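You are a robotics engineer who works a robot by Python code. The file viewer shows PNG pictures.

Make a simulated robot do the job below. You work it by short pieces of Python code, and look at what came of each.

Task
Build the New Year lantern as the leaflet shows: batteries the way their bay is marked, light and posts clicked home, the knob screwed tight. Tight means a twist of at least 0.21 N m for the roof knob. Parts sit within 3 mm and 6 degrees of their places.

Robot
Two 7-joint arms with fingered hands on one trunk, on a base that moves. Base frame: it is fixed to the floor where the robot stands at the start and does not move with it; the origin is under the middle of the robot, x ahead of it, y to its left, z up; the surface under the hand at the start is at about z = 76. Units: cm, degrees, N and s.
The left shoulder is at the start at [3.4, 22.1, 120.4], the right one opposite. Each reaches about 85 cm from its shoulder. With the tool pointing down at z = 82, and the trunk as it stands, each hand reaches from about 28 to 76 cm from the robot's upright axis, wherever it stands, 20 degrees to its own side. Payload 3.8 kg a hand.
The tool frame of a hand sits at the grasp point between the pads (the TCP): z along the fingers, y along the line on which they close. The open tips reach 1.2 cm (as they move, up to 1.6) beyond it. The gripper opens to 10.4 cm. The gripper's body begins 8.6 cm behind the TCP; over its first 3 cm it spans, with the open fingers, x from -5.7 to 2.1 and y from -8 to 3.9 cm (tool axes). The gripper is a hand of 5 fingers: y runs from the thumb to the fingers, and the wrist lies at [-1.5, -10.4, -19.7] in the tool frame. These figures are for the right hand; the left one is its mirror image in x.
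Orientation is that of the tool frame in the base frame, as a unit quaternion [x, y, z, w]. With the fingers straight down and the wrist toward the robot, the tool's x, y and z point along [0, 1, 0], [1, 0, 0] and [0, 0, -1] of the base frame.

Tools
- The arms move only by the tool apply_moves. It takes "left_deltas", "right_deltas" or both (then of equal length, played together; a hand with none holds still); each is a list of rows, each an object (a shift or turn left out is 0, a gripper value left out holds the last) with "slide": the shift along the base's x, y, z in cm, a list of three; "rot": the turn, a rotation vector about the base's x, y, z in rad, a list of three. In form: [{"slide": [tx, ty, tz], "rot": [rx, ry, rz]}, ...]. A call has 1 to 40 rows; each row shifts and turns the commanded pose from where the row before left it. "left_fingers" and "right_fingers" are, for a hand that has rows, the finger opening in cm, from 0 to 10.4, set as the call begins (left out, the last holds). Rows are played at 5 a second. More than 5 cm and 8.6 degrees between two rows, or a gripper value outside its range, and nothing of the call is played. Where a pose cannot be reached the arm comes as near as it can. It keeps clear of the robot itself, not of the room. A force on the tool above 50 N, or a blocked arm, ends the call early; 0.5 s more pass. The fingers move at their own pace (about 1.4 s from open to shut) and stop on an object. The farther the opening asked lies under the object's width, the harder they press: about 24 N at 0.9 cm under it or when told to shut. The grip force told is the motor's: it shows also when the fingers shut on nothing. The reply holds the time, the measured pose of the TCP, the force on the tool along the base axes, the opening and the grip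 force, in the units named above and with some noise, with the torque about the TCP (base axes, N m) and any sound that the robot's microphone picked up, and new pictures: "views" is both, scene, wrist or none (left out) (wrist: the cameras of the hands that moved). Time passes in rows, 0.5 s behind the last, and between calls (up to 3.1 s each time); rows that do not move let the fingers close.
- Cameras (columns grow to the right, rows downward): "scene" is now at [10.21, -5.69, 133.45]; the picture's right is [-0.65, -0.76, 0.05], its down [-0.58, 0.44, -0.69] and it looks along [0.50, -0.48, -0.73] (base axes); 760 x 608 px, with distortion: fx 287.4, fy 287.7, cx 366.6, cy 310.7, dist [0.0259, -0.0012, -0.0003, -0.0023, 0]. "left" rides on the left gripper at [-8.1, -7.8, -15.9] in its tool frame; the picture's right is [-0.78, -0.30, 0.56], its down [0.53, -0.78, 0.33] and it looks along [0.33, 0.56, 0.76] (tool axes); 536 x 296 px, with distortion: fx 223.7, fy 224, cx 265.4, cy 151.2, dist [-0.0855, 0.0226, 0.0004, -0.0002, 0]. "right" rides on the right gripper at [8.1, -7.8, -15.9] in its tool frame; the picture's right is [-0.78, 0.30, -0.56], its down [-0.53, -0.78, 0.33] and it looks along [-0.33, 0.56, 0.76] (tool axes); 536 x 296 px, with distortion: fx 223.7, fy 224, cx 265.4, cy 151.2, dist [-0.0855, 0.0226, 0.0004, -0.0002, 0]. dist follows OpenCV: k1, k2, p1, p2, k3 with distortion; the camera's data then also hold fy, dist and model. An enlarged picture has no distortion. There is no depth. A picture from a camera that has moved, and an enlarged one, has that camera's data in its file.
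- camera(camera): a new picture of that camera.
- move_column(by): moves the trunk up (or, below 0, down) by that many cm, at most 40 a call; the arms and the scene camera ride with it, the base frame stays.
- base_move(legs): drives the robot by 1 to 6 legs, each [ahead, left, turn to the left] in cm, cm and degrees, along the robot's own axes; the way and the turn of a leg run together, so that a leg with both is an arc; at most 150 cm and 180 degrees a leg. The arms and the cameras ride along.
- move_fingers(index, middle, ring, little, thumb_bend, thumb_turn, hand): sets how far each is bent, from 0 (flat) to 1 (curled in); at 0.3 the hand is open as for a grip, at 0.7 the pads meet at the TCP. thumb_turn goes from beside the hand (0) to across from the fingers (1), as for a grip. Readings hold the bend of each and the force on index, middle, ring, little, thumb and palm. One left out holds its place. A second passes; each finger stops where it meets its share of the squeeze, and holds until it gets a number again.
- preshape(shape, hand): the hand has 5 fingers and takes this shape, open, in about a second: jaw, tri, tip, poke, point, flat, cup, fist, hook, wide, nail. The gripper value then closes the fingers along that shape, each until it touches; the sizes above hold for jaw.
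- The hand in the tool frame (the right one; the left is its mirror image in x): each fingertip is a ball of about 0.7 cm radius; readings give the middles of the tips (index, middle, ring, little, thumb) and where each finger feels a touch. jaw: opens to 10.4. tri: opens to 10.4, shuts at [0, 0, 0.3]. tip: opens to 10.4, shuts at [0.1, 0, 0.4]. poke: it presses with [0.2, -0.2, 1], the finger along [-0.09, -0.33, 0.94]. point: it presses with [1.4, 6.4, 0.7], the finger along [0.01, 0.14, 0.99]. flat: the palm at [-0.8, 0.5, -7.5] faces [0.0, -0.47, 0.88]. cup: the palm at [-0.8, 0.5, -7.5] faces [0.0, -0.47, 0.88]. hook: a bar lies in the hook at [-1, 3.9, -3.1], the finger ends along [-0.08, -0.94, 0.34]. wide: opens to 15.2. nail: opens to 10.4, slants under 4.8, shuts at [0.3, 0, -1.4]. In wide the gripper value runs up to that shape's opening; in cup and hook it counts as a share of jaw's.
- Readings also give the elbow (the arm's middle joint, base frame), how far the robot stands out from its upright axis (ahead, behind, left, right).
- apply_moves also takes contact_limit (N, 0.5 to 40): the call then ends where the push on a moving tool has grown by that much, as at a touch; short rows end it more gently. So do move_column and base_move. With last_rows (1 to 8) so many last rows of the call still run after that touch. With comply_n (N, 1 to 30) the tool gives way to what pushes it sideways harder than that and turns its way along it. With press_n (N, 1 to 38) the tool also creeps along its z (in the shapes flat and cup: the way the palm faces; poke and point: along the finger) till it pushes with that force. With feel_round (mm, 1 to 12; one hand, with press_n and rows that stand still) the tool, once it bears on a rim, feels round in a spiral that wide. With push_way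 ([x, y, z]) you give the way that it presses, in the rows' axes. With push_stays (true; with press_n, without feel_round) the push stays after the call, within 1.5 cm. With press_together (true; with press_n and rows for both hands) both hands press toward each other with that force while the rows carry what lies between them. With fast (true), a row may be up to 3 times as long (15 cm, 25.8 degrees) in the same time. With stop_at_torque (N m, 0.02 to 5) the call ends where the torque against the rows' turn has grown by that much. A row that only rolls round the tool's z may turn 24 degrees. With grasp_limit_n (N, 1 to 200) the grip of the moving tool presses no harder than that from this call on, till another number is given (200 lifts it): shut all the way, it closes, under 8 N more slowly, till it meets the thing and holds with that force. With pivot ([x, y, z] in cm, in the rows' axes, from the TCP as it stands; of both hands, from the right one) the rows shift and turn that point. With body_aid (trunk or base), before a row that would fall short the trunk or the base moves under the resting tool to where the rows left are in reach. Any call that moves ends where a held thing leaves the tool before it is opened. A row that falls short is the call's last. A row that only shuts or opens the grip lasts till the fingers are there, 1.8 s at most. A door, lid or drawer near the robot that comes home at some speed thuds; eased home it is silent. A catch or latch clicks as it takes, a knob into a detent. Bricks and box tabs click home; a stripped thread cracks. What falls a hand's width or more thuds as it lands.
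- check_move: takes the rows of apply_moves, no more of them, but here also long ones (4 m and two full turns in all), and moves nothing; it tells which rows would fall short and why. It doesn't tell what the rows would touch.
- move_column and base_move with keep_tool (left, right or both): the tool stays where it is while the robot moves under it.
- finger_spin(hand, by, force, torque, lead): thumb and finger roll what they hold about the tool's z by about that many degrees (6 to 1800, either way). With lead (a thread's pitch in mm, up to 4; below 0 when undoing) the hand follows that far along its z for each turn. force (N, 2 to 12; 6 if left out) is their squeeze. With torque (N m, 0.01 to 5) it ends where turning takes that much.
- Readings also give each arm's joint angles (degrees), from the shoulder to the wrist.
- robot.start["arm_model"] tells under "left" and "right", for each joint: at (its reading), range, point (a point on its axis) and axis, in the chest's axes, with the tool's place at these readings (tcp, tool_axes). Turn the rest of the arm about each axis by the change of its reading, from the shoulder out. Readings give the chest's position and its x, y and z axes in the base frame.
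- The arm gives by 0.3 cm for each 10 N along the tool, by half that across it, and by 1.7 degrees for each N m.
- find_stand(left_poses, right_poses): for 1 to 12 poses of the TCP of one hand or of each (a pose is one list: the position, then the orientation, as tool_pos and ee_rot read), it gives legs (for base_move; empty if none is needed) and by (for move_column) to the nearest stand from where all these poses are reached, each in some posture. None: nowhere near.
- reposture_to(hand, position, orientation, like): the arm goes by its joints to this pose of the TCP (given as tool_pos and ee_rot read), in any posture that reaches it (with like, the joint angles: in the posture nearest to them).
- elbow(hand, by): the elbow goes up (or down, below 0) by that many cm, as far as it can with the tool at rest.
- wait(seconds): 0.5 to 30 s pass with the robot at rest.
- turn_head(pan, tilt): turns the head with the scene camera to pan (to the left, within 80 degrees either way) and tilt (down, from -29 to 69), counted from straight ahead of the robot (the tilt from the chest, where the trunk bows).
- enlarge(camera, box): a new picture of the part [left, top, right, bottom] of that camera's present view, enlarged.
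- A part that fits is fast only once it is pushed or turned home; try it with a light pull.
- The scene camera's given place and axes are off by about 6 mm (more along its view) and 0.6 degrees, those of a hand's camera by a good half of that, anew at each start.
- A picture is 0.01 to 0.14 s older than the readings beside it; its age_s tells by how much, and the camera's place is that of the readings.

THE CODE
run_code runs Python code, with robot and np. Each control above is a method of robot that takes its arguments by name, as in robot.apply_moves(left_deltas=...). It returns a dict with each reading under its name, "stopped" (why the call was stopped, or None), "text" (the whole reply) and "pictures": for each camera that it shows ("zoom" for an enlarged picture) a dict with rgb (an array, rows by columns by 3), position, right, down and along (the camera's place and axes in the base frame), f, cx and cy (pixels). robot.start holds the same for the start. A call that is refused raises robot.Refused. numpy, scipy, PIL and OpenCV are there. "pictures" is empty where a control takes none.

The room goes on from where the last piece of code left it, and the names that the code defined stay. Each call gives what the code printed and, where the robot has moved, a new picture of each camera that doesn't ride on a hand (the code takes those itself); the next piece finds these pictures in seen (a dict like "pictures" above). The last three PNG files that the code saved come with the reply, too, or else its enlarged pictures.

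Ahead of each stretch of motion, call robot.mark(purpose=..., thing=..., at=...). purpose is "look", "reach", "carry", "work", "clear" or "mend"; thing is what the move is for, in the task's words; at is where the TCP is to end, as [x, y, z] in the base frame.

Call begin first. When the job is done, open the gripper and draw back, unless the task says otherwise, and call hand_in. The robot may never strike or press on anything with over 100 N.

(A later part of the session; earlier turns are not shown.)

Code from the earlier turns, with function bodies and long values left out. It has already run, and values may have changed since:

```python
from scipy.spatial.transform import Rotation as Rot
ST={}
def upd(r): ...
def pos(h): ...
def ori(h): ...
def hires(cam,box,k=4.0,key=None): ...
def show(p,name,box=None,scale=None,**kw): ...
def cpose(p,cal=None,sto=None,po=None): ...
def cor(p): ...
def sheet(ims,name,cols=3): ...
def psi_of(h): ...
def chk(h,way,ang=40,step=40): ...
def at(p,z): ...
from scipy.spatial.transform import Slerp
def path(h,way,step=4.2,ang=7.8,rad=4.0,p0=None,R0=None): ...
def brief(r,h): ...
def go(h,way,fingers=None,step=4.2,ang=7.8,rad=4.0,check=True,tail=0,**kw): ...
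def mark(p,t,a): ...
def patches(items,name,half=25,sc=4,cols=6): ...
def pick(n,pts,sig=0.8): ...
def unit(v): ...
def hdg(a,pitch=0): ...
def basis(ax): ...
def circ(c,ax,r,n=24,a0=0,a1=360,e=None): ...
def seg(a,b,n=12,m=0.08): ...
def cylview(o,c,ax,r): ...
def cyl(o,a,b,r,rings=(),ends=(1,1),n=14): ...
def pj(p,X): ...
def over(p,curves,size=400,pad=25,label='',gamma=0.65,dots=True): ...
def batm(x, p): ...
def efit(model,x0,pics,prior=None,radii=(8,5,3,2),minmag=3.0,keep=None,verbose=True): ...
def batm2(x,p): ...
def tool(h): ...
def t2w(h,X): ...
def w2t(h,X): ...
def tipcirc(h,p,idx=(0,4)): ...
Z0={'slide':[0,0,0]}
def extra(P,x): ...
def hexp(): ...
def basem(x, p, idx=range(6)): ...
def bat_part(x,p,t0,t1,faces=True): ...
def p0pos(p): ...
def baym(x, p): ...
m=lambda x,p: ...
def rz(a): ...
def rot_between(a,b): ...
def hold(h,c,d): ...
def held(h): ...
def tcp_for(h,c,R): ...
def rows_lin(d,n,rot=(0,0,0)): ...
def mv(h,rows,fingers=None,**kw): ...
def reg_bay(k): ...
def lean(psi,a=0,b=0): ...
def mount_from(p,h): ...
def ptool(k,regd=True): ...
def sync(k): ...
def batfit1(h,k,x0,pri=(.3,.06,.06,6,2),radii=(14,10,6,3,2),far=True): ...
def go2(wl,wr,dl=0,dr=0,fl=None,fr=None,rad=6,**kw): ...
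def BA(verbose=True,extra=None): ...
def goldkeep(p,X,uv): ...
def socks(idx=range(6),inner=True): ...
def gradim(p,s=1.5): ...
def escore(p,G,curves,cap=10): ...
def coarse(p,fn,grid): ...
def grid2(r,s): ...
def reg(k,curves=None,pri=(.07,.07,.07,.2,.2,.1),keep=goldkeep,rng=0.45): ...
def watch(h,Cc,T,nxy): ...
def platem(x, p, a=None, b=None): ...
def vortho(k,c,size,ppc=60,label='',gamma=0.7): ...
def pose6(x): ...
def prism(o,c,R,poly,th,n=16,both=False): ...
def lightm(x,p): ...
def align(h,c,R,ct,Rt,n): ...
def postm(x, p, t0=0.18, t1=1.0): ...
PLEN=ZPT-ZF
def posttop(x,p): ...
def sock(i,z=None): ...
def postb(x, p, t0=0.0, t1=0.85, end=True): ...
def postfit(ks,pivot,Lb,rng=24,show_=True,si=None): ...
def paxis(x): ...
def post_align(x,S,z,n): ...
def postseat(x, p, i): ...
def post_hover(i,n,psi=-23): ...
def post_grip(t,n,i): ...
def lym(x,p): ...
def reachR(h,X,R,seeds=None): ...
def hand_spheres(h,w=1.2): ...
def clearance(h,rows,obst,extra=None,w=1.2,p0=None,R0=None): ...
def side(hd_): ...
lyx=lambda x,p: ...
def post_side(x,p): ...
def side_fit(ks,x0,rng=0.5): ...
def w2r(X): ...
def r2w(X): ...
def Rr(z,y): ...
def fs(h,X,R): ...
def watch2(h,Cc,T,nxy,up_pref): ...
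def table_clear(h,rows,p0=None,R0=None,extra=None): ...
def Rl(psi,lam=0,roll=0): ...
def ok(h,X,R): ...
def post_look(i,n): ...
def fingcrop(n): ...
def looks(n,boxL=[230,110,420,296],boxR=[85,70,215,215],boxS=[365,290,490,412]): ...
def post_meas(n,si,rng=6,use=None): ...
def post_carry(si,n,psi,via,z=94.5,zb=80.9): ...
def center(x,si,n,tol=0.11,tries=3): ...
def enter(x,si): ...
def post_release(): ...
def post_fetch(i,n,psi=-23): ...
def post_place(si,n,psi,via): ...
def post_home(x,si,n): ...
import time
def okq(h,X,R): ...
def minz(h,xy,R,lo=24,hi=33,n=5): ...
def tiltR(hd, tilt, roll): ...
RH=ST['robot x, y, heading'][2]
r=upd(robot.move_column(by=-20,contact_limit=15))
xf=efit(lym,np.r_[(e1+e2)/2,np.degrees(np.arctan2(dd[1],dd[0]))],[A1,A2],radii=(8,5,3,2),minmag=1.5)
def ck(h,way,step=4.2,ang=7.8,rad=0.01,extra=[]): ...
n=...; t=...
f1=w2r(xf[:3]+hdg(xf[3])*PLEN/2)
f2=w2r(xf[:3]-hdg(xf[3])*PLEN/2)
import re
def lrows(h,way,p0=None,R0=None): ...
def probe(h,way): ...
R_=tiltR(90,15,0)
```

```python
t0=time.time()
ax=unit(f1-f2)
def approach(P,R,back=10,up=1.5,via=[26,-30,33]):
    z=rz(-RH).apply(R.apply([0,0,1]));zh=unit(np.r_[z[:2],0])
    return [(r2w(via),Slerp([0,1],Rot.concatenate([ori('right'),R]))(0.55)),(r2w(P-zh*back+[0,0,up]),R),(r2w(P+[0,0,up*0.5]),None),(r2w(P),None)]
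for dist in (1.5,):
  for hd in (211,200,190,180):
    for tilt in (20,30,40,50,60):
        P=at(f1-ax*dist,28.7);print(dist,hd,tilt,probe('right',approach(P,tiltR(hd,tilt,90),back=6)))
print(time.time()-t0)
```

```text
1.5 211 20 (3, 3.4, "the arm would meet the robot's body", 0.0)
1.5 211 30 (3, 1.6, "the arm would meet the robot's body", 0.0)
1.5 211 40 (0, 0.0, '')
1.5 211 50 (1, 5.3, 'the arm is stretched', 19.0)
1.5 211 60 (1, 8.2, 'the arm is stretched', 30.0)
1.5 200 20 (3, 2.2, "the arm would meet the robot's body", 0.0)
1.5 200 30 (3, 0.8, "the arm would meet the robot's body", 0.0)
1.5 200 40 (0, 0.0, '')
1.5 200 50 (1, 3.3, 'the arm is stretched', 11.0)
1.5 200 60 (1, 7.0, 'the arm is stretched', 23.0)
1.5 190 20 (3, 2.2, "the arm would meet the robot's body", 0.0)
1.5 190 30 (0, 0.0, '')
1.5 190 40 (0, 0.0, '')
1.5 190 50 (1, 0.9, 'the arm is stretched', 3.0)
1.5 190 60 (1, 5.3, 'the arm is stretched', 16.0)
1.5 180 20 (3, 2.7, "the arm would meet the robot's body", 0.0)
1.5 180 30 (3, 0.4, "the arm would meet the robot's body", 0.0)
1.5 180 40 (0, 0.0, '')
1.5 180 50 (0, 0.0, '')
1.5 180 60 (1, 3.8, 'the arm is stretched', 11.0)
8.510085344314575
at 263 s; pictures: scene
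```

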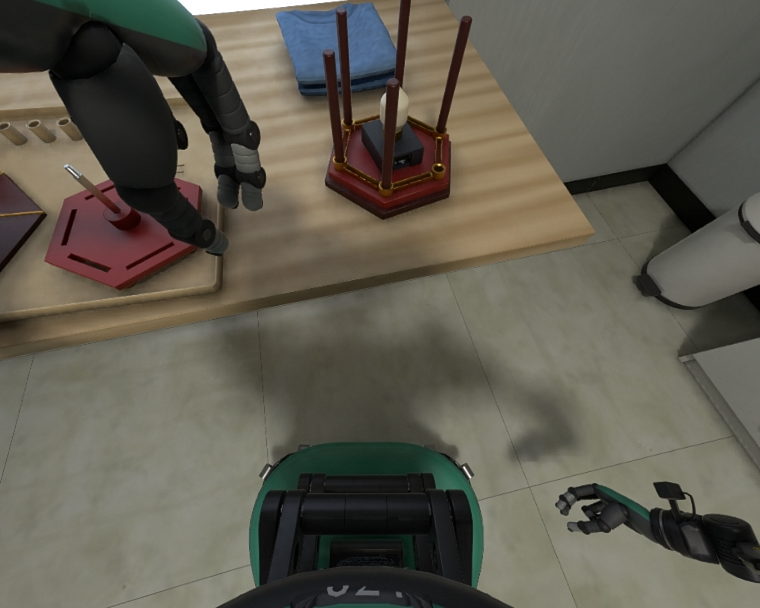

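```python
def okm(h,poses):
    t=robot.find_stand(**{h+'_poses':[[float(v) for v in np.r_[r2w(X),R.as_quat()]] for X,R in poses]});return (t['legs'],t['by'])
def pol(r,az,z): return at(hdg(az)*r,z)
for tilt in (40,50,60): print('A',tilt,okm('right',[(at(f1-ax*1.5,28.7),tiltR(211,tilt,90))]))
for az in (-15,-25,-35,-45,-55,-70):
    print(az,'B',[okm('right',[(pol(30.5,az,28.5),tiltR(az+180,tilt,90))]) for tilt in (20,40)])
    print(az,'C',[(tilt,roll,okm('right',[(pol(31,az,26.5),tiltR(az+180,tilt,roll))])[1]) for tilt in (60,75,90) for roll in (135,180,225) if okm('right',[(pol(31,az,26.5),tiltR(az+180,tilt,roll))])[0]==[]])
```

```text
A 40 ([[15.0, 15.0, 0.0]], 0.0)
A 50 ([[15.0, 15.0, 0.0]], 0.0)
A 60 (None, None)
-15 B [([[7.5, 0.0, 0.0], [0.0, 0.0, 15.0]], 0.0), ([[15.0, 0.0, 0.0]], 0.0)]
-15 C []
-25 B [([[7.5, 0.0, 0.0]], 0.0), ([[15.0, 0.0, 0.0]], 0.0)]
-25 C []
-35 B [([[7.5, -7.5, 0.0]], 0.0), ([[7.5, -7.5, 0.0]], 0.0)]
-35 C []
-45 B [([[0.0, -7.5, 0.0]], 0.0), ([[7.5, -7.5, 0.0]], 0.0)]
-45 C [(60, 180, 0.0)]
-55 B [([[0.0, -7.5, 0.0]], 0.0), ([[0.0, -15.0, 0.0]], 0.0)]
-55 C [(60, 135, 0.0), (60, 180, 0.0), (60, 225, 0.0)]
-70 B [([[-7.5, -7.5, 0.0]], 0.0), ([[-7.5, -15.0, 0.0]], 0.0)]
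-70 C [(60, 180, 0.0), (60, 225, 0.0)]
at 263 s; pictures: scene
```

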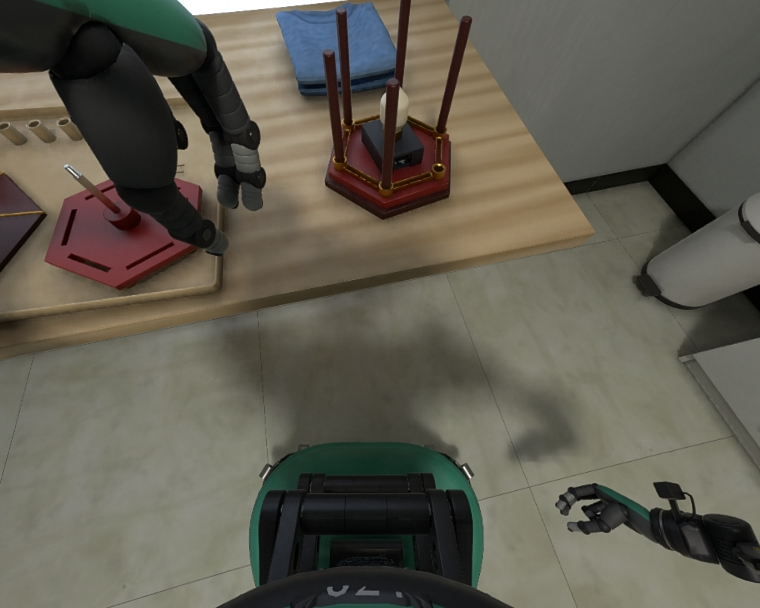

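```python
print(w2r(pos('left')),rz(-RH).apply(ori('left').as_matrix().T),ST['left_joint angles'],w2r(ST['left_elbow']))
way=[(r2w([46,14,102]),tiltR(-15,45,0))]
mark('mend','post',way[0][0])
r=go('left',way);print(ST['left_joint angles'],w2r(ST['left_elbow']))
mark('mend','post',pos('right')-[0,0,7.6])
r=upd(robot.move_column(by=-7.6,contact_limit=10));print(r['stopped'],ST['time'],w2r(pos('right')),w2r(pos('left')),ST['trunk travel left (down, up)'],ST['robot x, y, heading'],ST['chest axes'],w2r(ST['chest position']),w2r(ST['left_elbow']))
hires('right',[0,0,536,296],2,'Rb78');show(cor('Rb78'),'a.png')
for hd in (211,200,190):
    print(hd,[(tilt,probe('right',approach(at(f1-ax*1.5,28.7),tiltR(hd,tilt,90),back=7,via=[28,-32,31]))[:2]) for tilt in (30,40,50,60,70)])
```

```text
[38.03  9.19 91.23] [[ 0.17  0.99 -0.01]
 [ 0.98 -0.17 -0.07]
 [-0.07 -0.   -1.  ]] [100.2, 43.3, -44.6, 143.9, 80.9, -115.0, 77.8] [33.6  40.47 95.11]
NOT MOVED: left hand would fall short: row 1, 2, 3, 4, 5, 6, 7 (row 1: joint 4, 6 at its end (1 is at the shoulder); short by 0.5 cm and 2.0 degrees; the last pose is in reach with the trunk moved by 20.0 cm; with body_aid the robot looks for a place from which the rows are in reach)
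Traceback (most recent call last):
  File "code133", line 4, in <module>
    r=go('left',way);print(ST['left_joint angles'],w2r(ST['left_elbow']))
  File "code21", line 33, in go
    if 'every row' not in t: print('NOT MOVED:',t);raise SystemExit(t)
                                                   ^^^^^^^^^^^^^^^^^^^
SystemExit: left hand would fall short: row 1, 2, 3, 4, 5, 6, 7 (row 1: joint 4, 6 at its end (1 is at the shoulder); short by 0.5 cm and 2.0 degrees; the last pose is in reach with the trunk moved by 20.0 cm; with body_aid the robot looks for a place from which the rows are in reach)
at 263 s; pictures: scene
```

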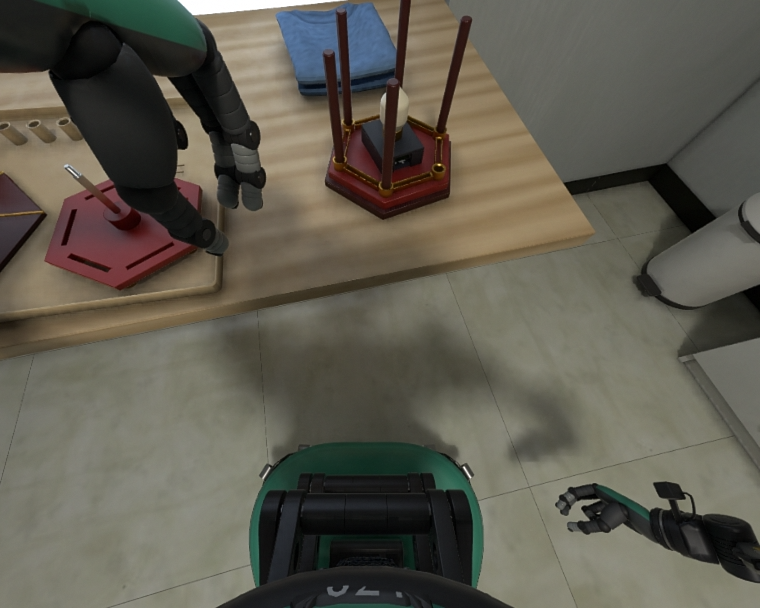

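```python
for P,tl in [([58,10,110],25),([56,10,108],25),([60,10,112],25),([55,8,104],20)]:
    way=[(r2w([46,9,95]),tiltR(-10,3,0)),(r2w(P),tiltR(-10,tl,0))]
    t=robot.check_move(left_deltas=path('left',way))['text'].split('\n')[0];print(P,t[:150])
    if 'every row' in t: break
mark('mend','post',way[-1][0])
r=go('left',way);print(ST['left_joint angles'],w2r(ST['left_elbow']))
```

```text
[58, 10, 110] every row is in reach
t 264.9 left pos [ 38.15 -72.64 110.  ] psi -42.4 z [ 0.31 -0.28 -0.91] F [-0.3, 0.3, -0.1] T [0.02, -0.01, 0.04] w 2.52 gf 0.1 ff [0.0, 0.0, 0.0, 0.0, 0.0, 0.0] | stopped: None
[124.5, 43.0, -56.8, 110.7, 62.5, -90.3, 50.6] [ 33.45  39.89 104.07]
at 265 s; pictures: scene
```

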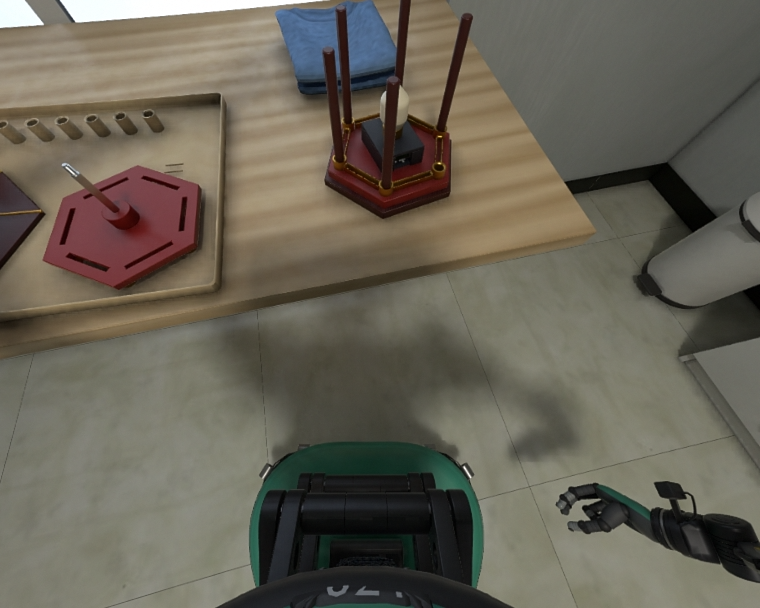

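```python
mark('mend','post',pos('right')-[0,0,7.6])
r=upd(robot.move_column(by=-7.5,contact_limit=10));print(r['stopped'],ST['time'],w2r(pos('right')),w2r(pos('left')),ST['trunk travel left (down, up)'],ST['robot x, y, heading'],ST['chest axes'],w2r(ST['chest position']),w2r(ST['left_elbow']))
hires('right',[0,0,536,296],2,'Rb78');show(cor('Rb78'),'a.png')
for hd in (211,200,190):
    print(hd,[(tilt,probe('right',approach(at(f1-ax*1.5,28.7),tiltR(hd,tilt,90),back=7,via=[28,-32,31]))[:2]) for tilt in (30,40,50,60,70)])
```

```text
None 270.4 [  9.52 -42.63  25.16] [ 58.08  10.01 102.38] [-0.2, 45.4] [-16.29, -50.31, -32.2] [[0.7286, -0.4572, -0.5101], [0.5316, 0.847, 0.0002], [0.4319, -0.2713, 0.8601]] [11.89 -0.19 89.18] [42.15 33.73 89.18]
a.png box [0, 0, 1170, 641] scale 1.026
211 [(30, (3, 4.6)), (40, (3, 3.8)), (50, (3, 3.0)), (60, (3, 1.7)), (70, (3, 2.3))]
200 [(30, (3, 3.5)), (40, (3, 2.6)), (50, (3, 1.7)), (60, (3, 0.3)), (70, (3, 2.0))]
190 [(30, (3, 3.2)), (40, (3, 1.6)), (50, (3, 0.7)), (60, (0, 0.0)), (70, (3, 2.4))]
at 270 s; pictures: scene, a.png
```

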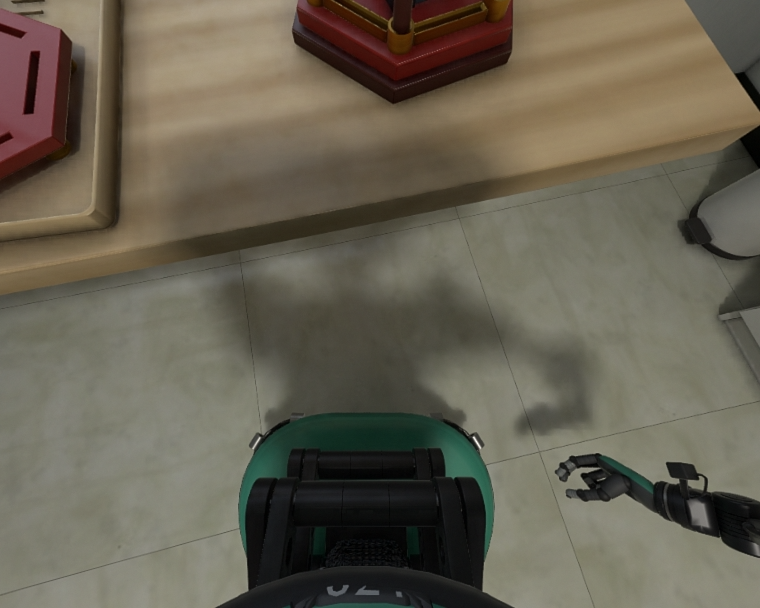

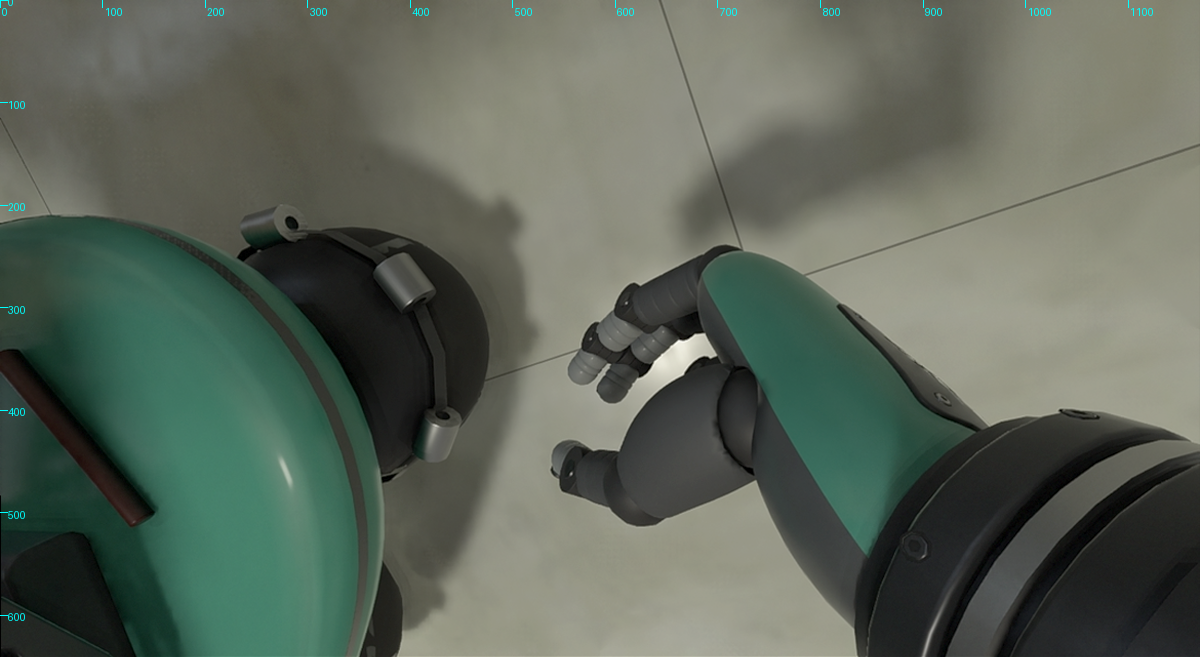

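```python
mark('mend','post',pos('right'))
r=upd(robot.preshape(shape='tip',hand='right'));print(ST['right_fingertips'],ST['right_grip_width'])
```

```text
[[-0.01, 5.5, 0.26], [-0.9, -0.35, -4.45], [-2.56, -0.74, -5.43], [-3.66, -0.72, -6.14], [-0.01, -5.93, 0.27]] 9.4
at 272 s; pictures: scene
```

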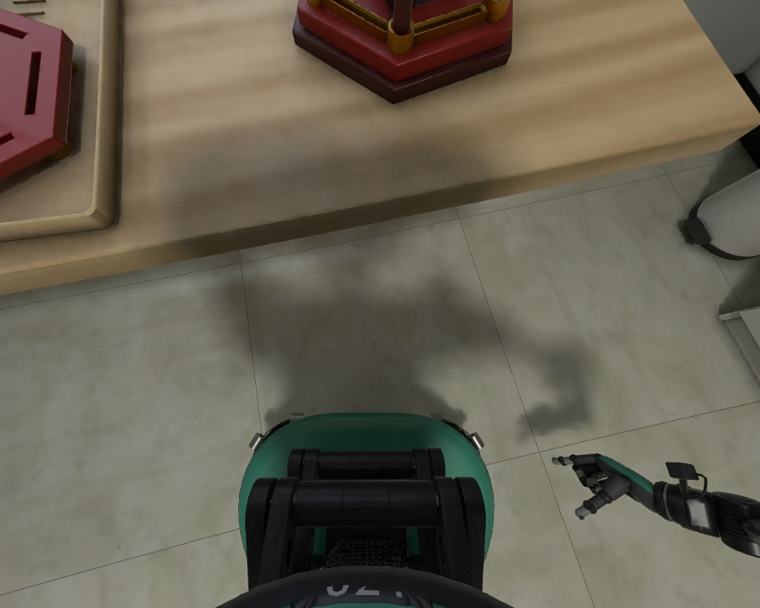

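```python
try: print(robot.check_move(right_deltas=[Z0],right_fingers=2.5)['text'])
except Exception as e: print('ERR',e)
def pinchpose(Pc,R): # tips' middle at Pc
    return Pc-rz(-RH).apply(R.apply([0,0,0.36]))
def approach2(P,R,back=8,via=[28,-32,31]):
    z=rz(-RH).apply(R.apply([0,0,1]));zh=unit(np.r_[z[:2],0])
    return [(r2w(via),Slerp([0,1],Rot.concatenate([ori('right'),R]))(0.55)),(r2w(P-zh*back+[0,0,1.2]),R),(r2w(P-zh*3+[0,0,0.1]),None),(r2w(P),None)]
t0=time.time()
for roll in (90,-90):
  for hd in (211,200,190,180):
    print(roll,hd,[(tilt,probe('right',approach2(pinchpose(at(f1-ax*1.2,27.4),tiltR(hd,tilt,roll)),tiltR(hd,tilt,roll)))[:2]) for tilt in (35,40,45,50,55,60)])
print(time.time()-t0)
```

```text
every row is in reach
right fingertips at the last pose, as now bent (base frame): [[-28.7, -93.9, 20.7], [-32.3, -95.5, 27.4], [-33.9, -96.2, 27.5], [-35.1, -96.9, 27.5], [-33.3, -88.3, 29.7]]
90 211 [(35, (4, 1.8)), (40, (4, 1.0)), (45, (0, 0.0)), (50, (4, 0.7)), (55, (3, 2.0)), (60, (3, 4.6))]
90 200 [(35, (4, 0.6)), (40, (0, 0.0)), (45, (0, 0.0)), (50, (0, 0.0)), (55, (3, 1.9)), (60, (3, 4.2))]
90 190 [(35, (0, 0.0)), (40, (0, 0.0)), (45, (0, 0.0)), (50, (0, 0.0)), (55, (3, 1.8)), (60, (3, 4.7))]
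90 180 [(35, (0, 0.0)), (40, (0, 0.0)), (45, (0, 0.0)), (50, (0, 0.0)), (55, (3, 2.1)), (60, (3, 4.7))]
-90 211 [(35, (3, 2.6)), (40, (3, 1.8)), (45, (3, 0.8)), (50, (4, 2.5)), (55, (4, 0.9)), (60, (0, 0.0))]
-90 200 [(35, (3, 1.0)), (40, (4, 2.8)), (45, (4, 1.8)), (50, (4, 1.0)), (55, (4, 0.4)), (60, (1, 15.6))]
-90 190 [(35, (3, 0.7)), (40, (4, 2.8)), (45, (4, 2.1)), (50, (1, 13.5)), (55, (1, 15.7)), (60, (1, 15.6))]
-90 180 [(35, (3, 2.3)), (40, (3, 1.2)), (45, (1, 14.5)), (50, (1, 13.5)), (55, (1, 15.7)), (60, (1, 15.6))]
14.47214388847351
at 272 s; pictures: scene
```

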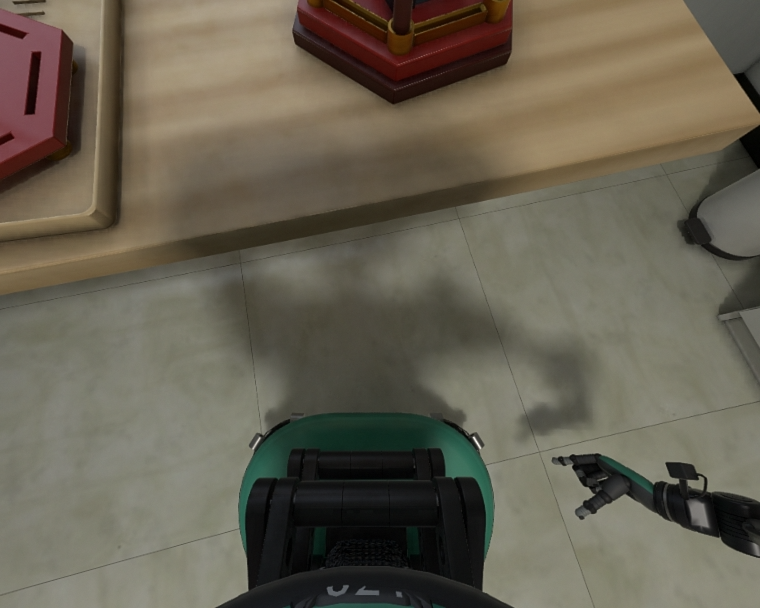

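```python
RA=tiltR(205,45,90);PA=pinchpose(at(f1-ax*1.2,27.4),RA)
wayA=approach2(PA,RA)
for az in (-15,-25,-35,-45,-55):
    RB=tiltR(az+180,45,90);PB=pinchpose(pol(31,az,27.5),RB)
    w=wayA+[(r2w(PA+ax*3),None),(r2w(PB),RB)]
    out=[probe('right',w)[:3]]
    for tilt,roll in ((90,180),(80,180),(90,135),(75,135),(90,90),(45,90),(20,90)):
        RC=tiltR(az+180,tilt,roll)
        out.append((tilt,roll,probe('right',w+[(r2w(pol(38,az,30)),None),(r2w(pol(38,az,28)),RC),(r2w(pol(31,az,26.5)),None)])[:2]))
    print(az,out)
```

```text
-15 [(0, 0.0, ''), (90, 180, (8, 0.5)), (80, 180, (8, 0.6)), (90, 135, (8, 0.7)), (75, 135, (0, 0.0)), (90, 90, (8, 1.3)), (45, 90, (0, 0.0)), (20, 90, (0, 0.0))]
-25 [(0, 0.0, ''), (90, 180, (8, 0.3)), (80, 180, (8, 0.5)), (90, 135, (8, 0.3)), (75, 135, (0, 0.0)), (90, 90, (8, 1.0)), (45, 90, (0, 0.0)), (20, 90, (0, 0.0))]
-35 [(0, 0.0, ''), (90, 180, (8, 0.4)), (80, 180, (8, 0.3)), (90, 135, (0, 0.0)), (75, 135, (0, 0.0)), (90, 90, (8, 0.9)), (45, 90, (0, 0.0)), (20, 90, (0, 0.0))]
-45 [(0, 0.0, ''), (90, 180, (8, 0.2)), (80, 180, (8, 0.2)), (90, 135, (0, 0.0)), (75, 135, (0, 0.0)), (90, 90, (8, 0.8)), (45, 90, (0, 0.0)), (20, 90, (0, 0.0))]
-55 [(0, 0.0, ''), (90, 180, (8, 0.1)), (80, 180, (8, 0.1)), (90, 135, (0, 0.0)), (75, 135, (0, 0.0)), (90, 90, (8, 0.9)), (45, 90, (0, 0.0)), (20, 90, (0, 0.0))]
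at 272 s; pictures: scene
```

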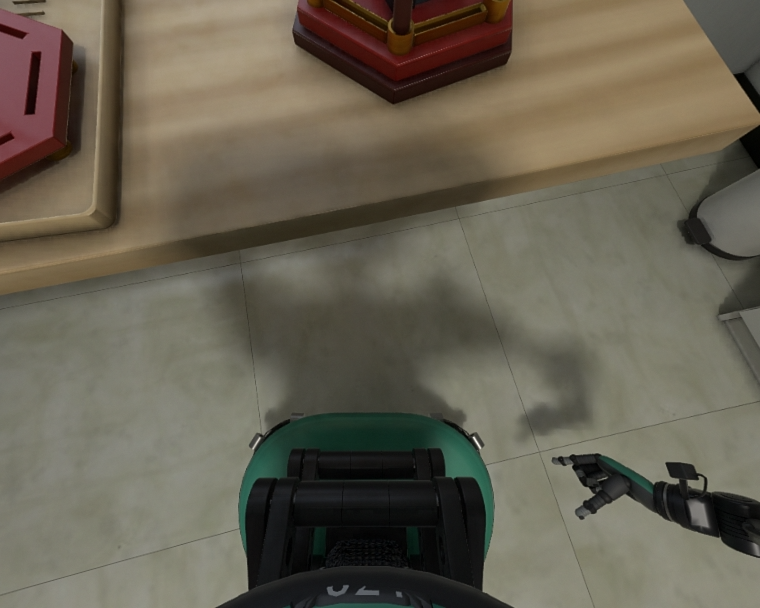

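```python
def Rrob(h): return rz(-RH)*ori(h)
zh=hdg(205)
way=[(r2w([28,-32,30]),Slerp([0,1],Rot.concatenate([ori('right'),RA]))(0.6)),(r2w(PA-zh*9+[0,-3,2]),RA),(r2w(PA-zh*2.0+[0,0,1.3]),None)]
rows=path('right',way,3.5,7.5,5);print(len(rows),robot.check_move(right_deltas=rows)['text'][:200],table_clear('right',rows),w2r(ST['right_elbow']))
mark('mend','post',way[-1][0])
r=go('right',way,fingers=2.8,step=3.5,ang=7.5,rad=5,tail=1);print(w2r(pos('right')),w2r(ST['right_elbow']),ST['right_joint angles'],ST['right_fingertips'])
hires('right',[0,0,536,296],2,'Rb79');show(cor('Rb79'),'a.png')
```

```text
22 every row is in reach
right fingertips at the last pose, as now bent (base frame): [[-6.0, -60.1, 28.8], [-2.5, -66.5, 31.7], [-0.9, -67.1, 31.1], [0.3, -67.3, 30.8], [-7.3, -71.6, 28.9]] (23.5, 17, 32) [  9.31 -48.    74.43]
t 276.5 right pos [ -6.5  -65.61  28.9 ] psi 82.9 z [-0.71  0.09 -0.7 ] F [0.2, -0.5, -0.5] T [0.01, -0.02, -0.03] w 2.64 gf 0.1 ff [0.1, 0.0, 0.0, 0.0, 0.0, 0.0] | stopped: None
[16.45 -7.73 28.9 ] [ 23.73 -34.43  61.58] [48.3, 30.5, -82.5, 82.3, -94.0, 72.1, 121.0] [[-0.03, 2.13, 0.4], [-0.88, -0.35, -4.75], [-2.56, -0.74, -5.43], [-3.67, -0.8, -6.2], [0.05, -2.21, 0.26]]
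a.png box [0, 0, 1170, 641] scale 1.026
at 277 s; pictures: scene, a.png
```

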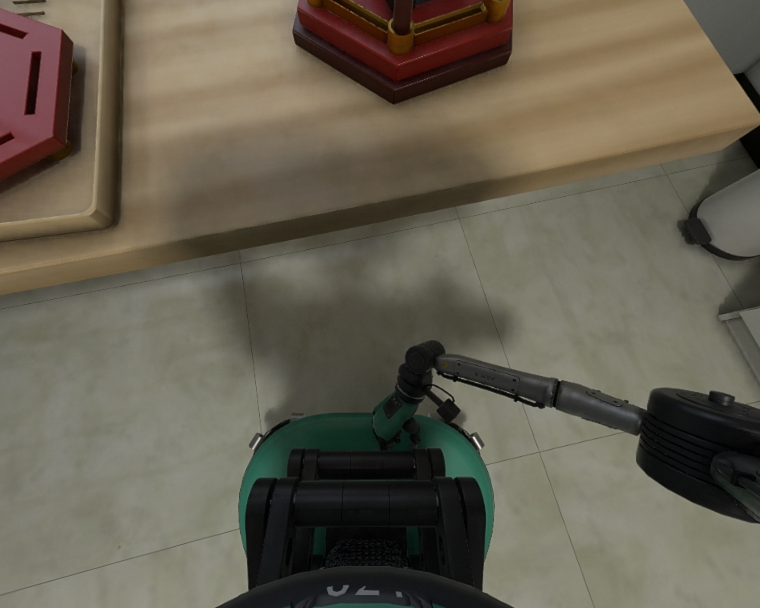

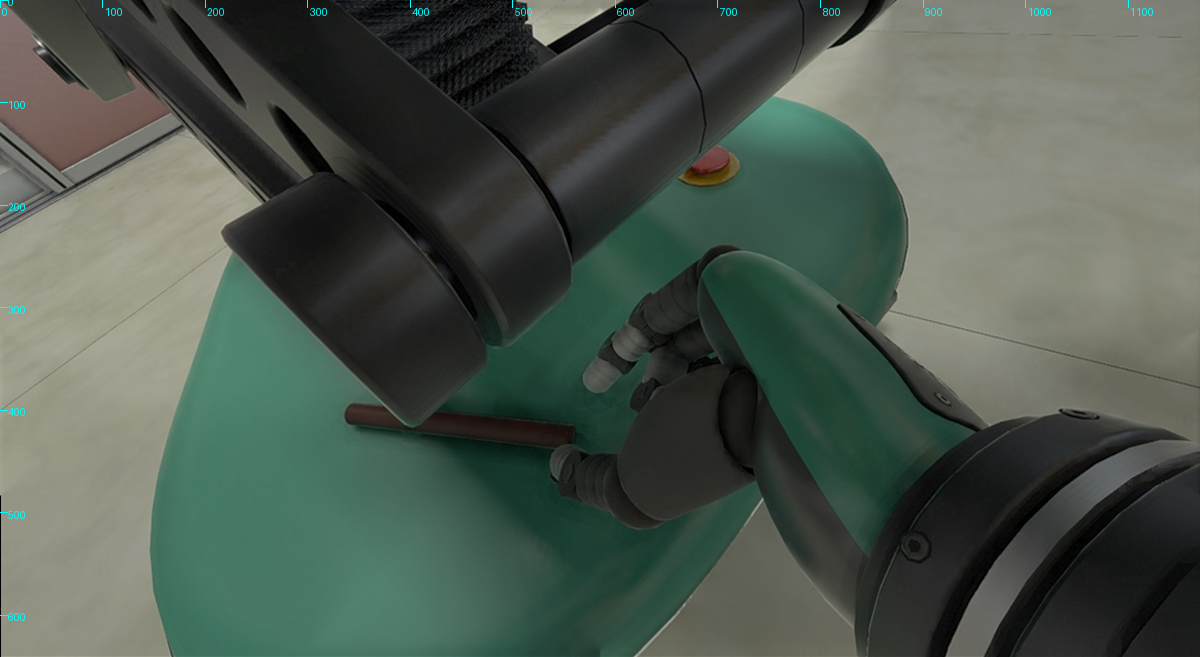

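```python
def lylook(k,x0,box=[145,160,305,235],zp=0.15):
    hires('right',box,6,k);sync(k);c=cor(k)
    g=coarse(c,lambda g:lym(x0+[g[0],g[1],0,0],c),grid2(0.8,0.08))
    x=efit(lym,x0+[g[0],g[1],0,0],[c],prior=[1,1,zp,10],radii=(8,5,3,2),minmag=1.5)
    over(c,lym(x,c)+tipcirc('right',c,(0,4)),1000).save('a.png')
    e=x[:3]+hdg(x[3])*PLEN/2;print('centre',w2r(x[:3]),'hd',x[3]-RH,'end',w2r(e),'end in tool',w2t('right',e),'tcp',w2r(pos('right')));return x
xg=lylook('Rb80',xf,zp=0.5)
x3=efit(lym,xg,['Rb77','Rb80'],radii=(8,5,3,2),minmag=1.5);print(w2r(x3[:3]),x3[3]-RH)
for d in (0,1,2,2.5):
    print(d,probe('right',[(pos('right')+rz(RH).apply(zh*d),None),(pos('right')+rz(RH).apply(zh*d)-[0,0,3],None)]))
```

```text
fit -14.01 -65.87 26.53 -0.77 | sd 0.03 0.02 0.04 0.14 | med px 0.75 n 66
centre [ 10.24 -11.95  26.53] hd 31.429580912116474 end [15.59 -8.68 26.53] end in tool [-0.96 -0.28  2.52] tcp [16.48 -7.95 28.99]
fit -14.04 -65.85 26.50 -0.81 | sd 0.01 0.01 0.01 0.12 | med px 0.42 n 130
[ 10.21 -11.96  26.5 ] 31.388337092398395
0 (2, 1.7, "the arm would meet the robot's body", 0.0)
1 (2, 1.7, "the arm would meet the robot's body", 0.0)
2 (1, 0.4, "the arm would meet the robot's body", 0.0)
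2.5 (1, 0.8, "the arm would meet the robot's body", 0.0)
at 277 s; pictures: scene, a.png
```

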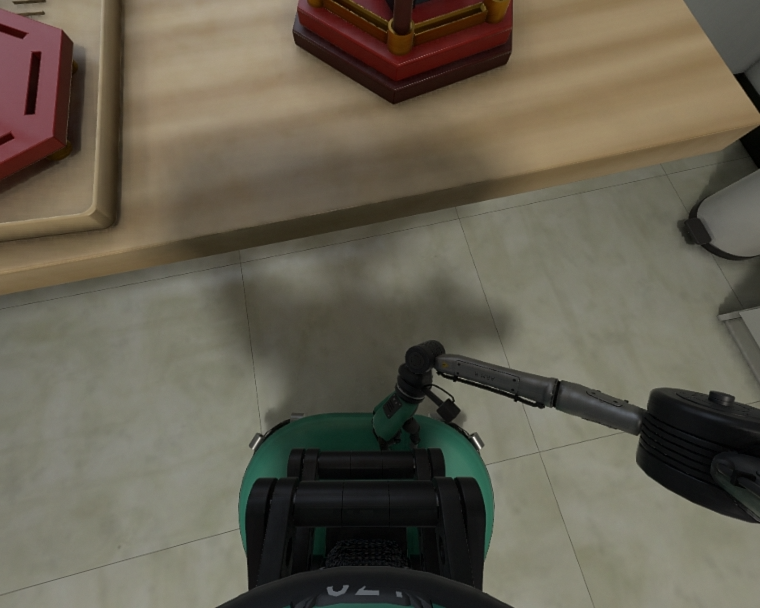

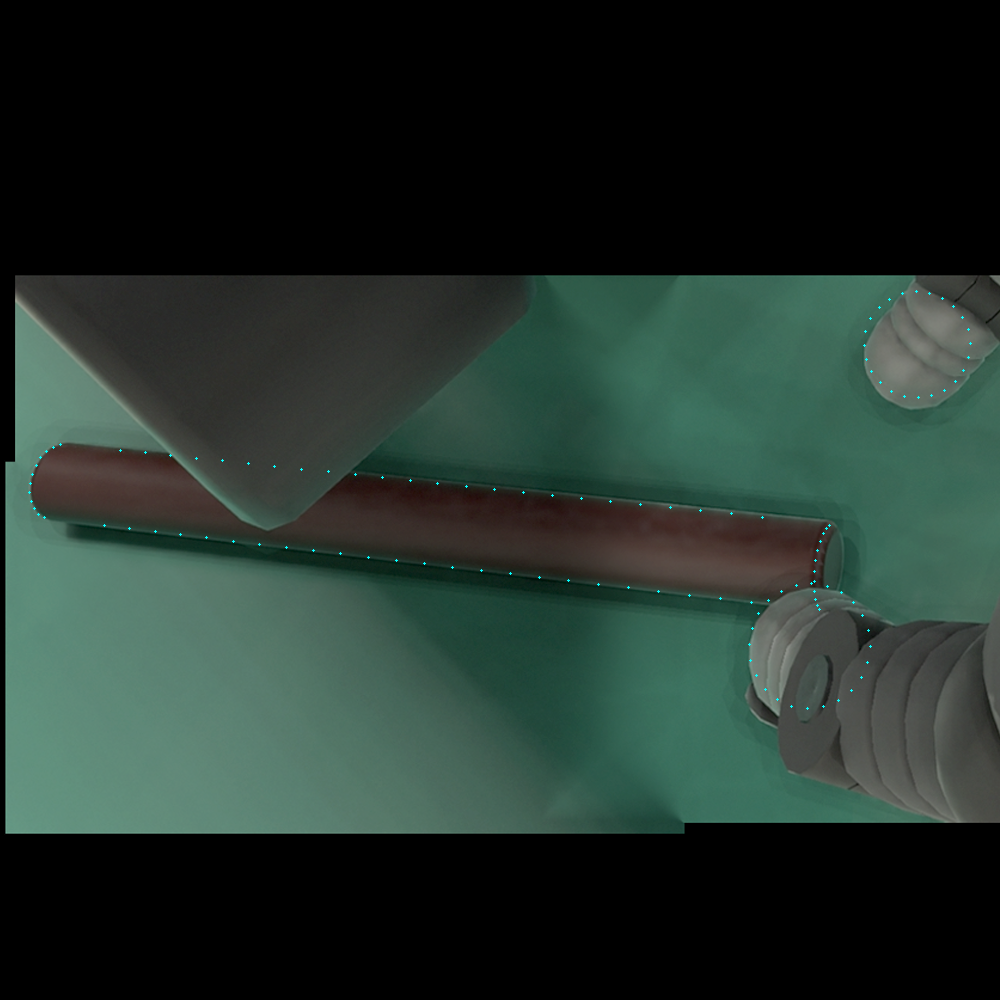

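```python
axw=hdg(xg[3]);e=xg[:3]+axw*PLEN/2
R_=ori('right');tgt=e-axw*1.25-R_.apply([0,-0.04,0.33]);tgt[2]=27.66
d=tgt-pos('right');print(d)
rows=rows_lin(d*[0.4,0.4,0.75],2)+rows_lin(d*[0.6,0.6,0.25],3)+[Z0]
print(robot.check_move(right_deltas=rows)['text'][:200])
mark('mend','post',tgt)
r=mv('right',rows,contact_limit=3)
xg=lylook('Rb81',xg);print(ST['right_fingertips'])
```

```text
[-2.15 -0.12 -1.33]
every row is in reach
right fingertips at the last pose, as now bent (base frame): [[-8.6, -63.7, 27.4], [-4.7, -66.7, 30.3], [-3.1, -67.2, 29.8], [-1.7, -67.5, 29.4], [-9.1, -68.0, 27.5]]
t 278.0 right pos [ -8.53 -65.65  27.61] psi 83.0 z [-0.7   0.08 -0.7 ] F [0.2, 0.1, 0.8] T [0.0, 0.01, 0.03] w 2.64 gf 0.0 ff [0.0, 0.0, 0.0, 0.1, 0.0, 0.0] | stopped: None
fit -13.99 -65.79 26.52 -0.92 | sd 0.02 0.02 0.03 0.13 | med px 0.88 n 72
centre [ 10.2  -11.88  26.52] hd 31.277878866830296 end [15.57 -8.62 26.52] end in tool [-1.43  0.02  0.25] tcp [14.83 -8.99 27.71]
[[-0.03, 2.13, 0.4], [-0.88, -0.35, -4.75], [-2.56, -0.74, -5.43], [-3.67, -0.8, -6.2], [0.05, -2.21, 0.26]]
at 278 s; pictures: scene, a.png
```

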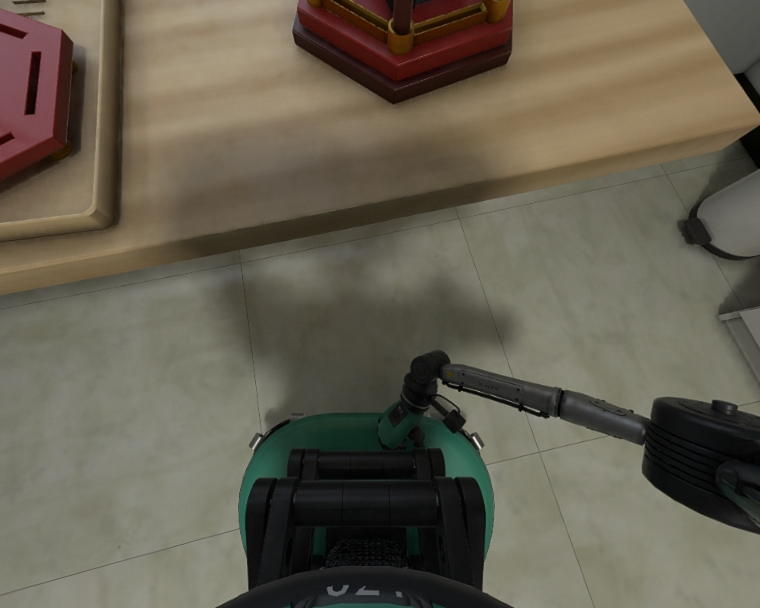

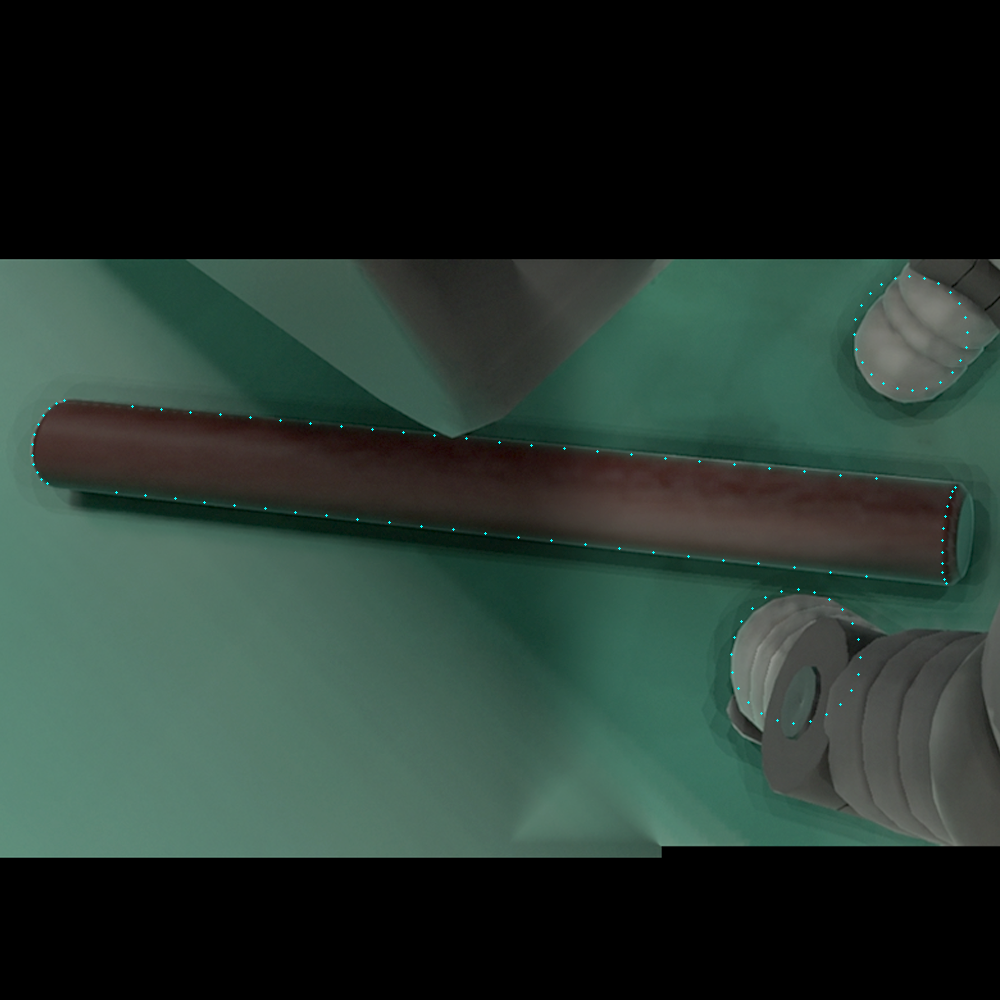

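```python
print(probe('right',[(pos('right')-[0,0,1],None)]))
r=mv('right',[Z0]*6,fingers=0.0,grasp_limit_n=3)
print(ST['right_fingertips'],ST['right_touch'],ST.get('right_mean force'))
xg=lylook('Rb82',xg)
```

```text
(1, 1.0, "the arm would meet the robot's body", 0.0)
t 280.2 right pos [ -8.49 -65.76  27.63] psi 83.0 z [-0.7   0.08 -0.7 ] F [-0.5, 0.1, 3.9] T [-0.02, 0.04, 0.0] w 0.0 gf 3.7 ff [0.0, 0.1, 0.0, 0.0, 0.0, 0.1] | stopped: None
[[0.13, 0.31, 0.39], [-0.91, -0.46, -5.3], [-2.55, -0.57, -6.05], [-3.63, -0.67, -6.56], [0.12, -0.97, 0.33]] [[0.93, 0.46, 0.45], [-0.87, 0.47, 0.53], None, None, [0.04, -0.74, 0.49]] [-0.06, -0.1, 1.5]
fit -14.09 -65.93 26.56 -1.02 | sd 0.03 0.02 0.04 0.13 | med px 0.64 n 64
centre [ 10.2  -12.05  26.56] hd 31.18256377955753 end [15.57 -8.8  26.56] end in tool [-1.46 -0.22  0.31] tcp [14.74 -8.94 27.81]
at 280 s; pictures: scene, a.png
```

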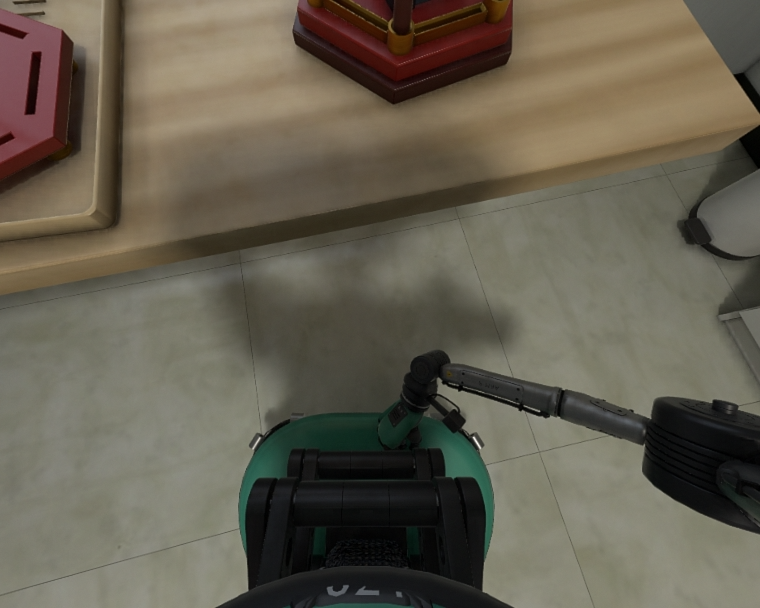

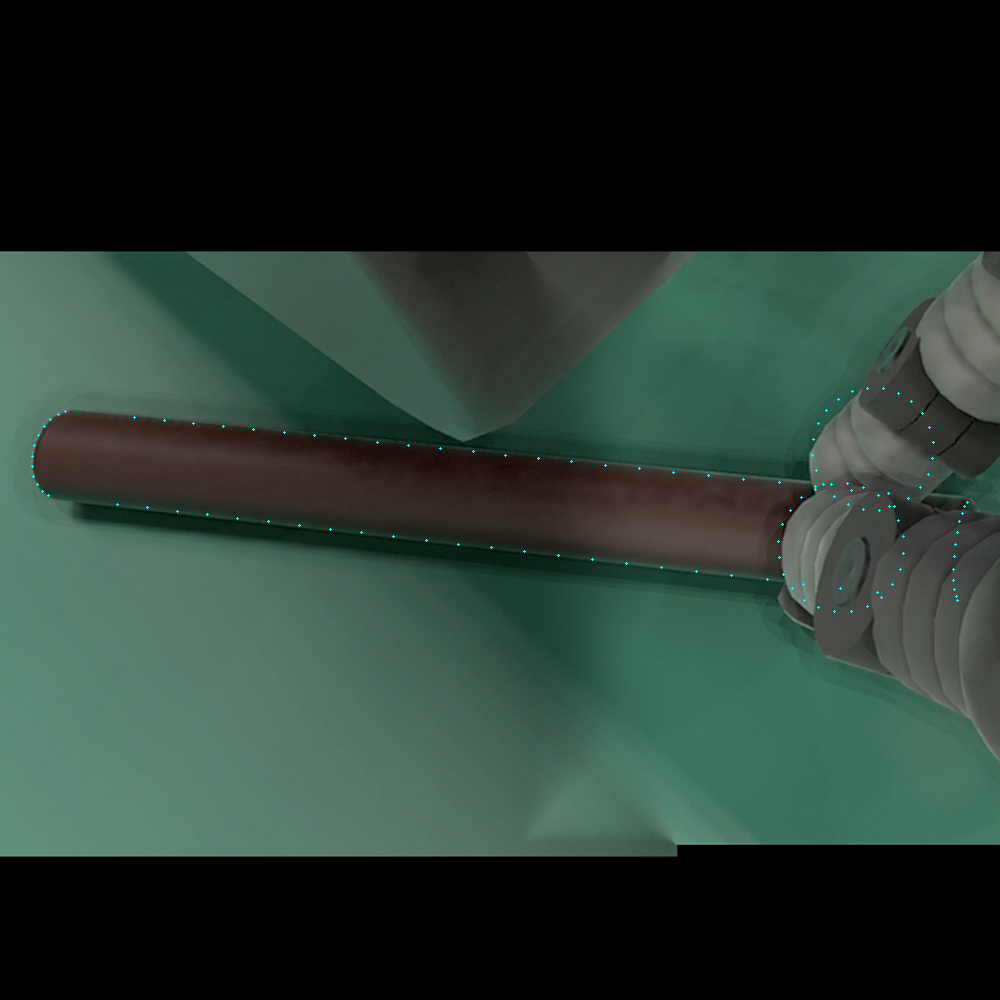

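```python
axw=hdg(xg[3])
r=mv('right',rows_lin(axw*1.5,5)+[Z0]*2,contact_limit=8)
print(ST['right_fingertips'],ST['right_touch'],ST.get('right_mean force'));print(r['text'][-900:])
xg=lylook('Rb83',xg+np.r_[axw*0.75,0])
```

```text
t 281.8 right pos [ -7.08 -65.89  27.67] psi 83.0 z [-0.71  0.09 -0.7 ] F [-1.5, -0.1, 4.9] T [-0.03, 0.06, -0.01] w 0.0 gf 2.9 ff [0.0, 0.0, 0.0, 0.1, 0.0, 0.1] | stopped: None
[[0.24, 0.19, 0.33], [-0.91, -0.46, -5.3], [-2.55, -0.57, -6.05], [-3.63, -0.67, -6.56], [0.12, -0.97, 0.33]] [[0.93, 0.46, 0.45], [-0.87, 0.47, 0.53], None, None, [0.04, -0.74, 0.49]] [-1.39, -0.2, 4.49]
5.89, 27.67]
right_ee_rot: [0.057, 0.921, 0.023, -0.385]
right_contact_force: [-1.5, -0.1, 4.9]
right_mean force: [-1.39, -0.2, 4.49]
right_torque: [-0.03, 0.06, -0.01]
right_grip_width: 0.0
right_grip_force: 2.9
right_shape: tip
right_bend: [0.7, 0.97, 0.98, 0.99, 0.69, 1.0]
right_finger forces: [0.0, 0.0, 0.0, 0.1, 0.0, 0.1]
right_fingertips: [[0.24, 0.19, 0.33], [-0.91, -0.46, -5.3], [-2.55, -0.57, -6.05], [-3.63, -0.67, -6.56], [0.12, -0.97, 0.33]]
right_joint angles: [47.6, 29.6, -82.6, 79.3, -93.9, 71.5, 118.8]
right_elbow: [-14.75, -91.62, 61.39]
right joints allow a turn about the tool's z of: [40.0, 0.0]
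trunk travel left (down, up): [-0.2, 45.4]
robot x, y, heading: [-16.29, -50.3, -32.2]
stands out: [62.4, 36.3, 41.6, 41.1]
chest position: [-6.37, -56.76, 89.2]
chest axes: [[0.7289, -0.4575, -0.5093], [0.5316, 0.847, 0.0], [0.4314, -0.2707, 0.8606]]
head pan, tilt: [0.0, 45.1]
fit -14.09 -65.85 26.74 -2.45 | sd 0.03 0.03 0.05 0.15 | med px 0.59 n 70
centre [ 10.16 -11.98  26.74] hd 29.745374255036346 end [15.6  -8.87 26.74] end in tool [-0.32 -0.26  1.29] tcp [16.12 -8.35 27.88]
at 282 s; pictures: scene, a.png
```

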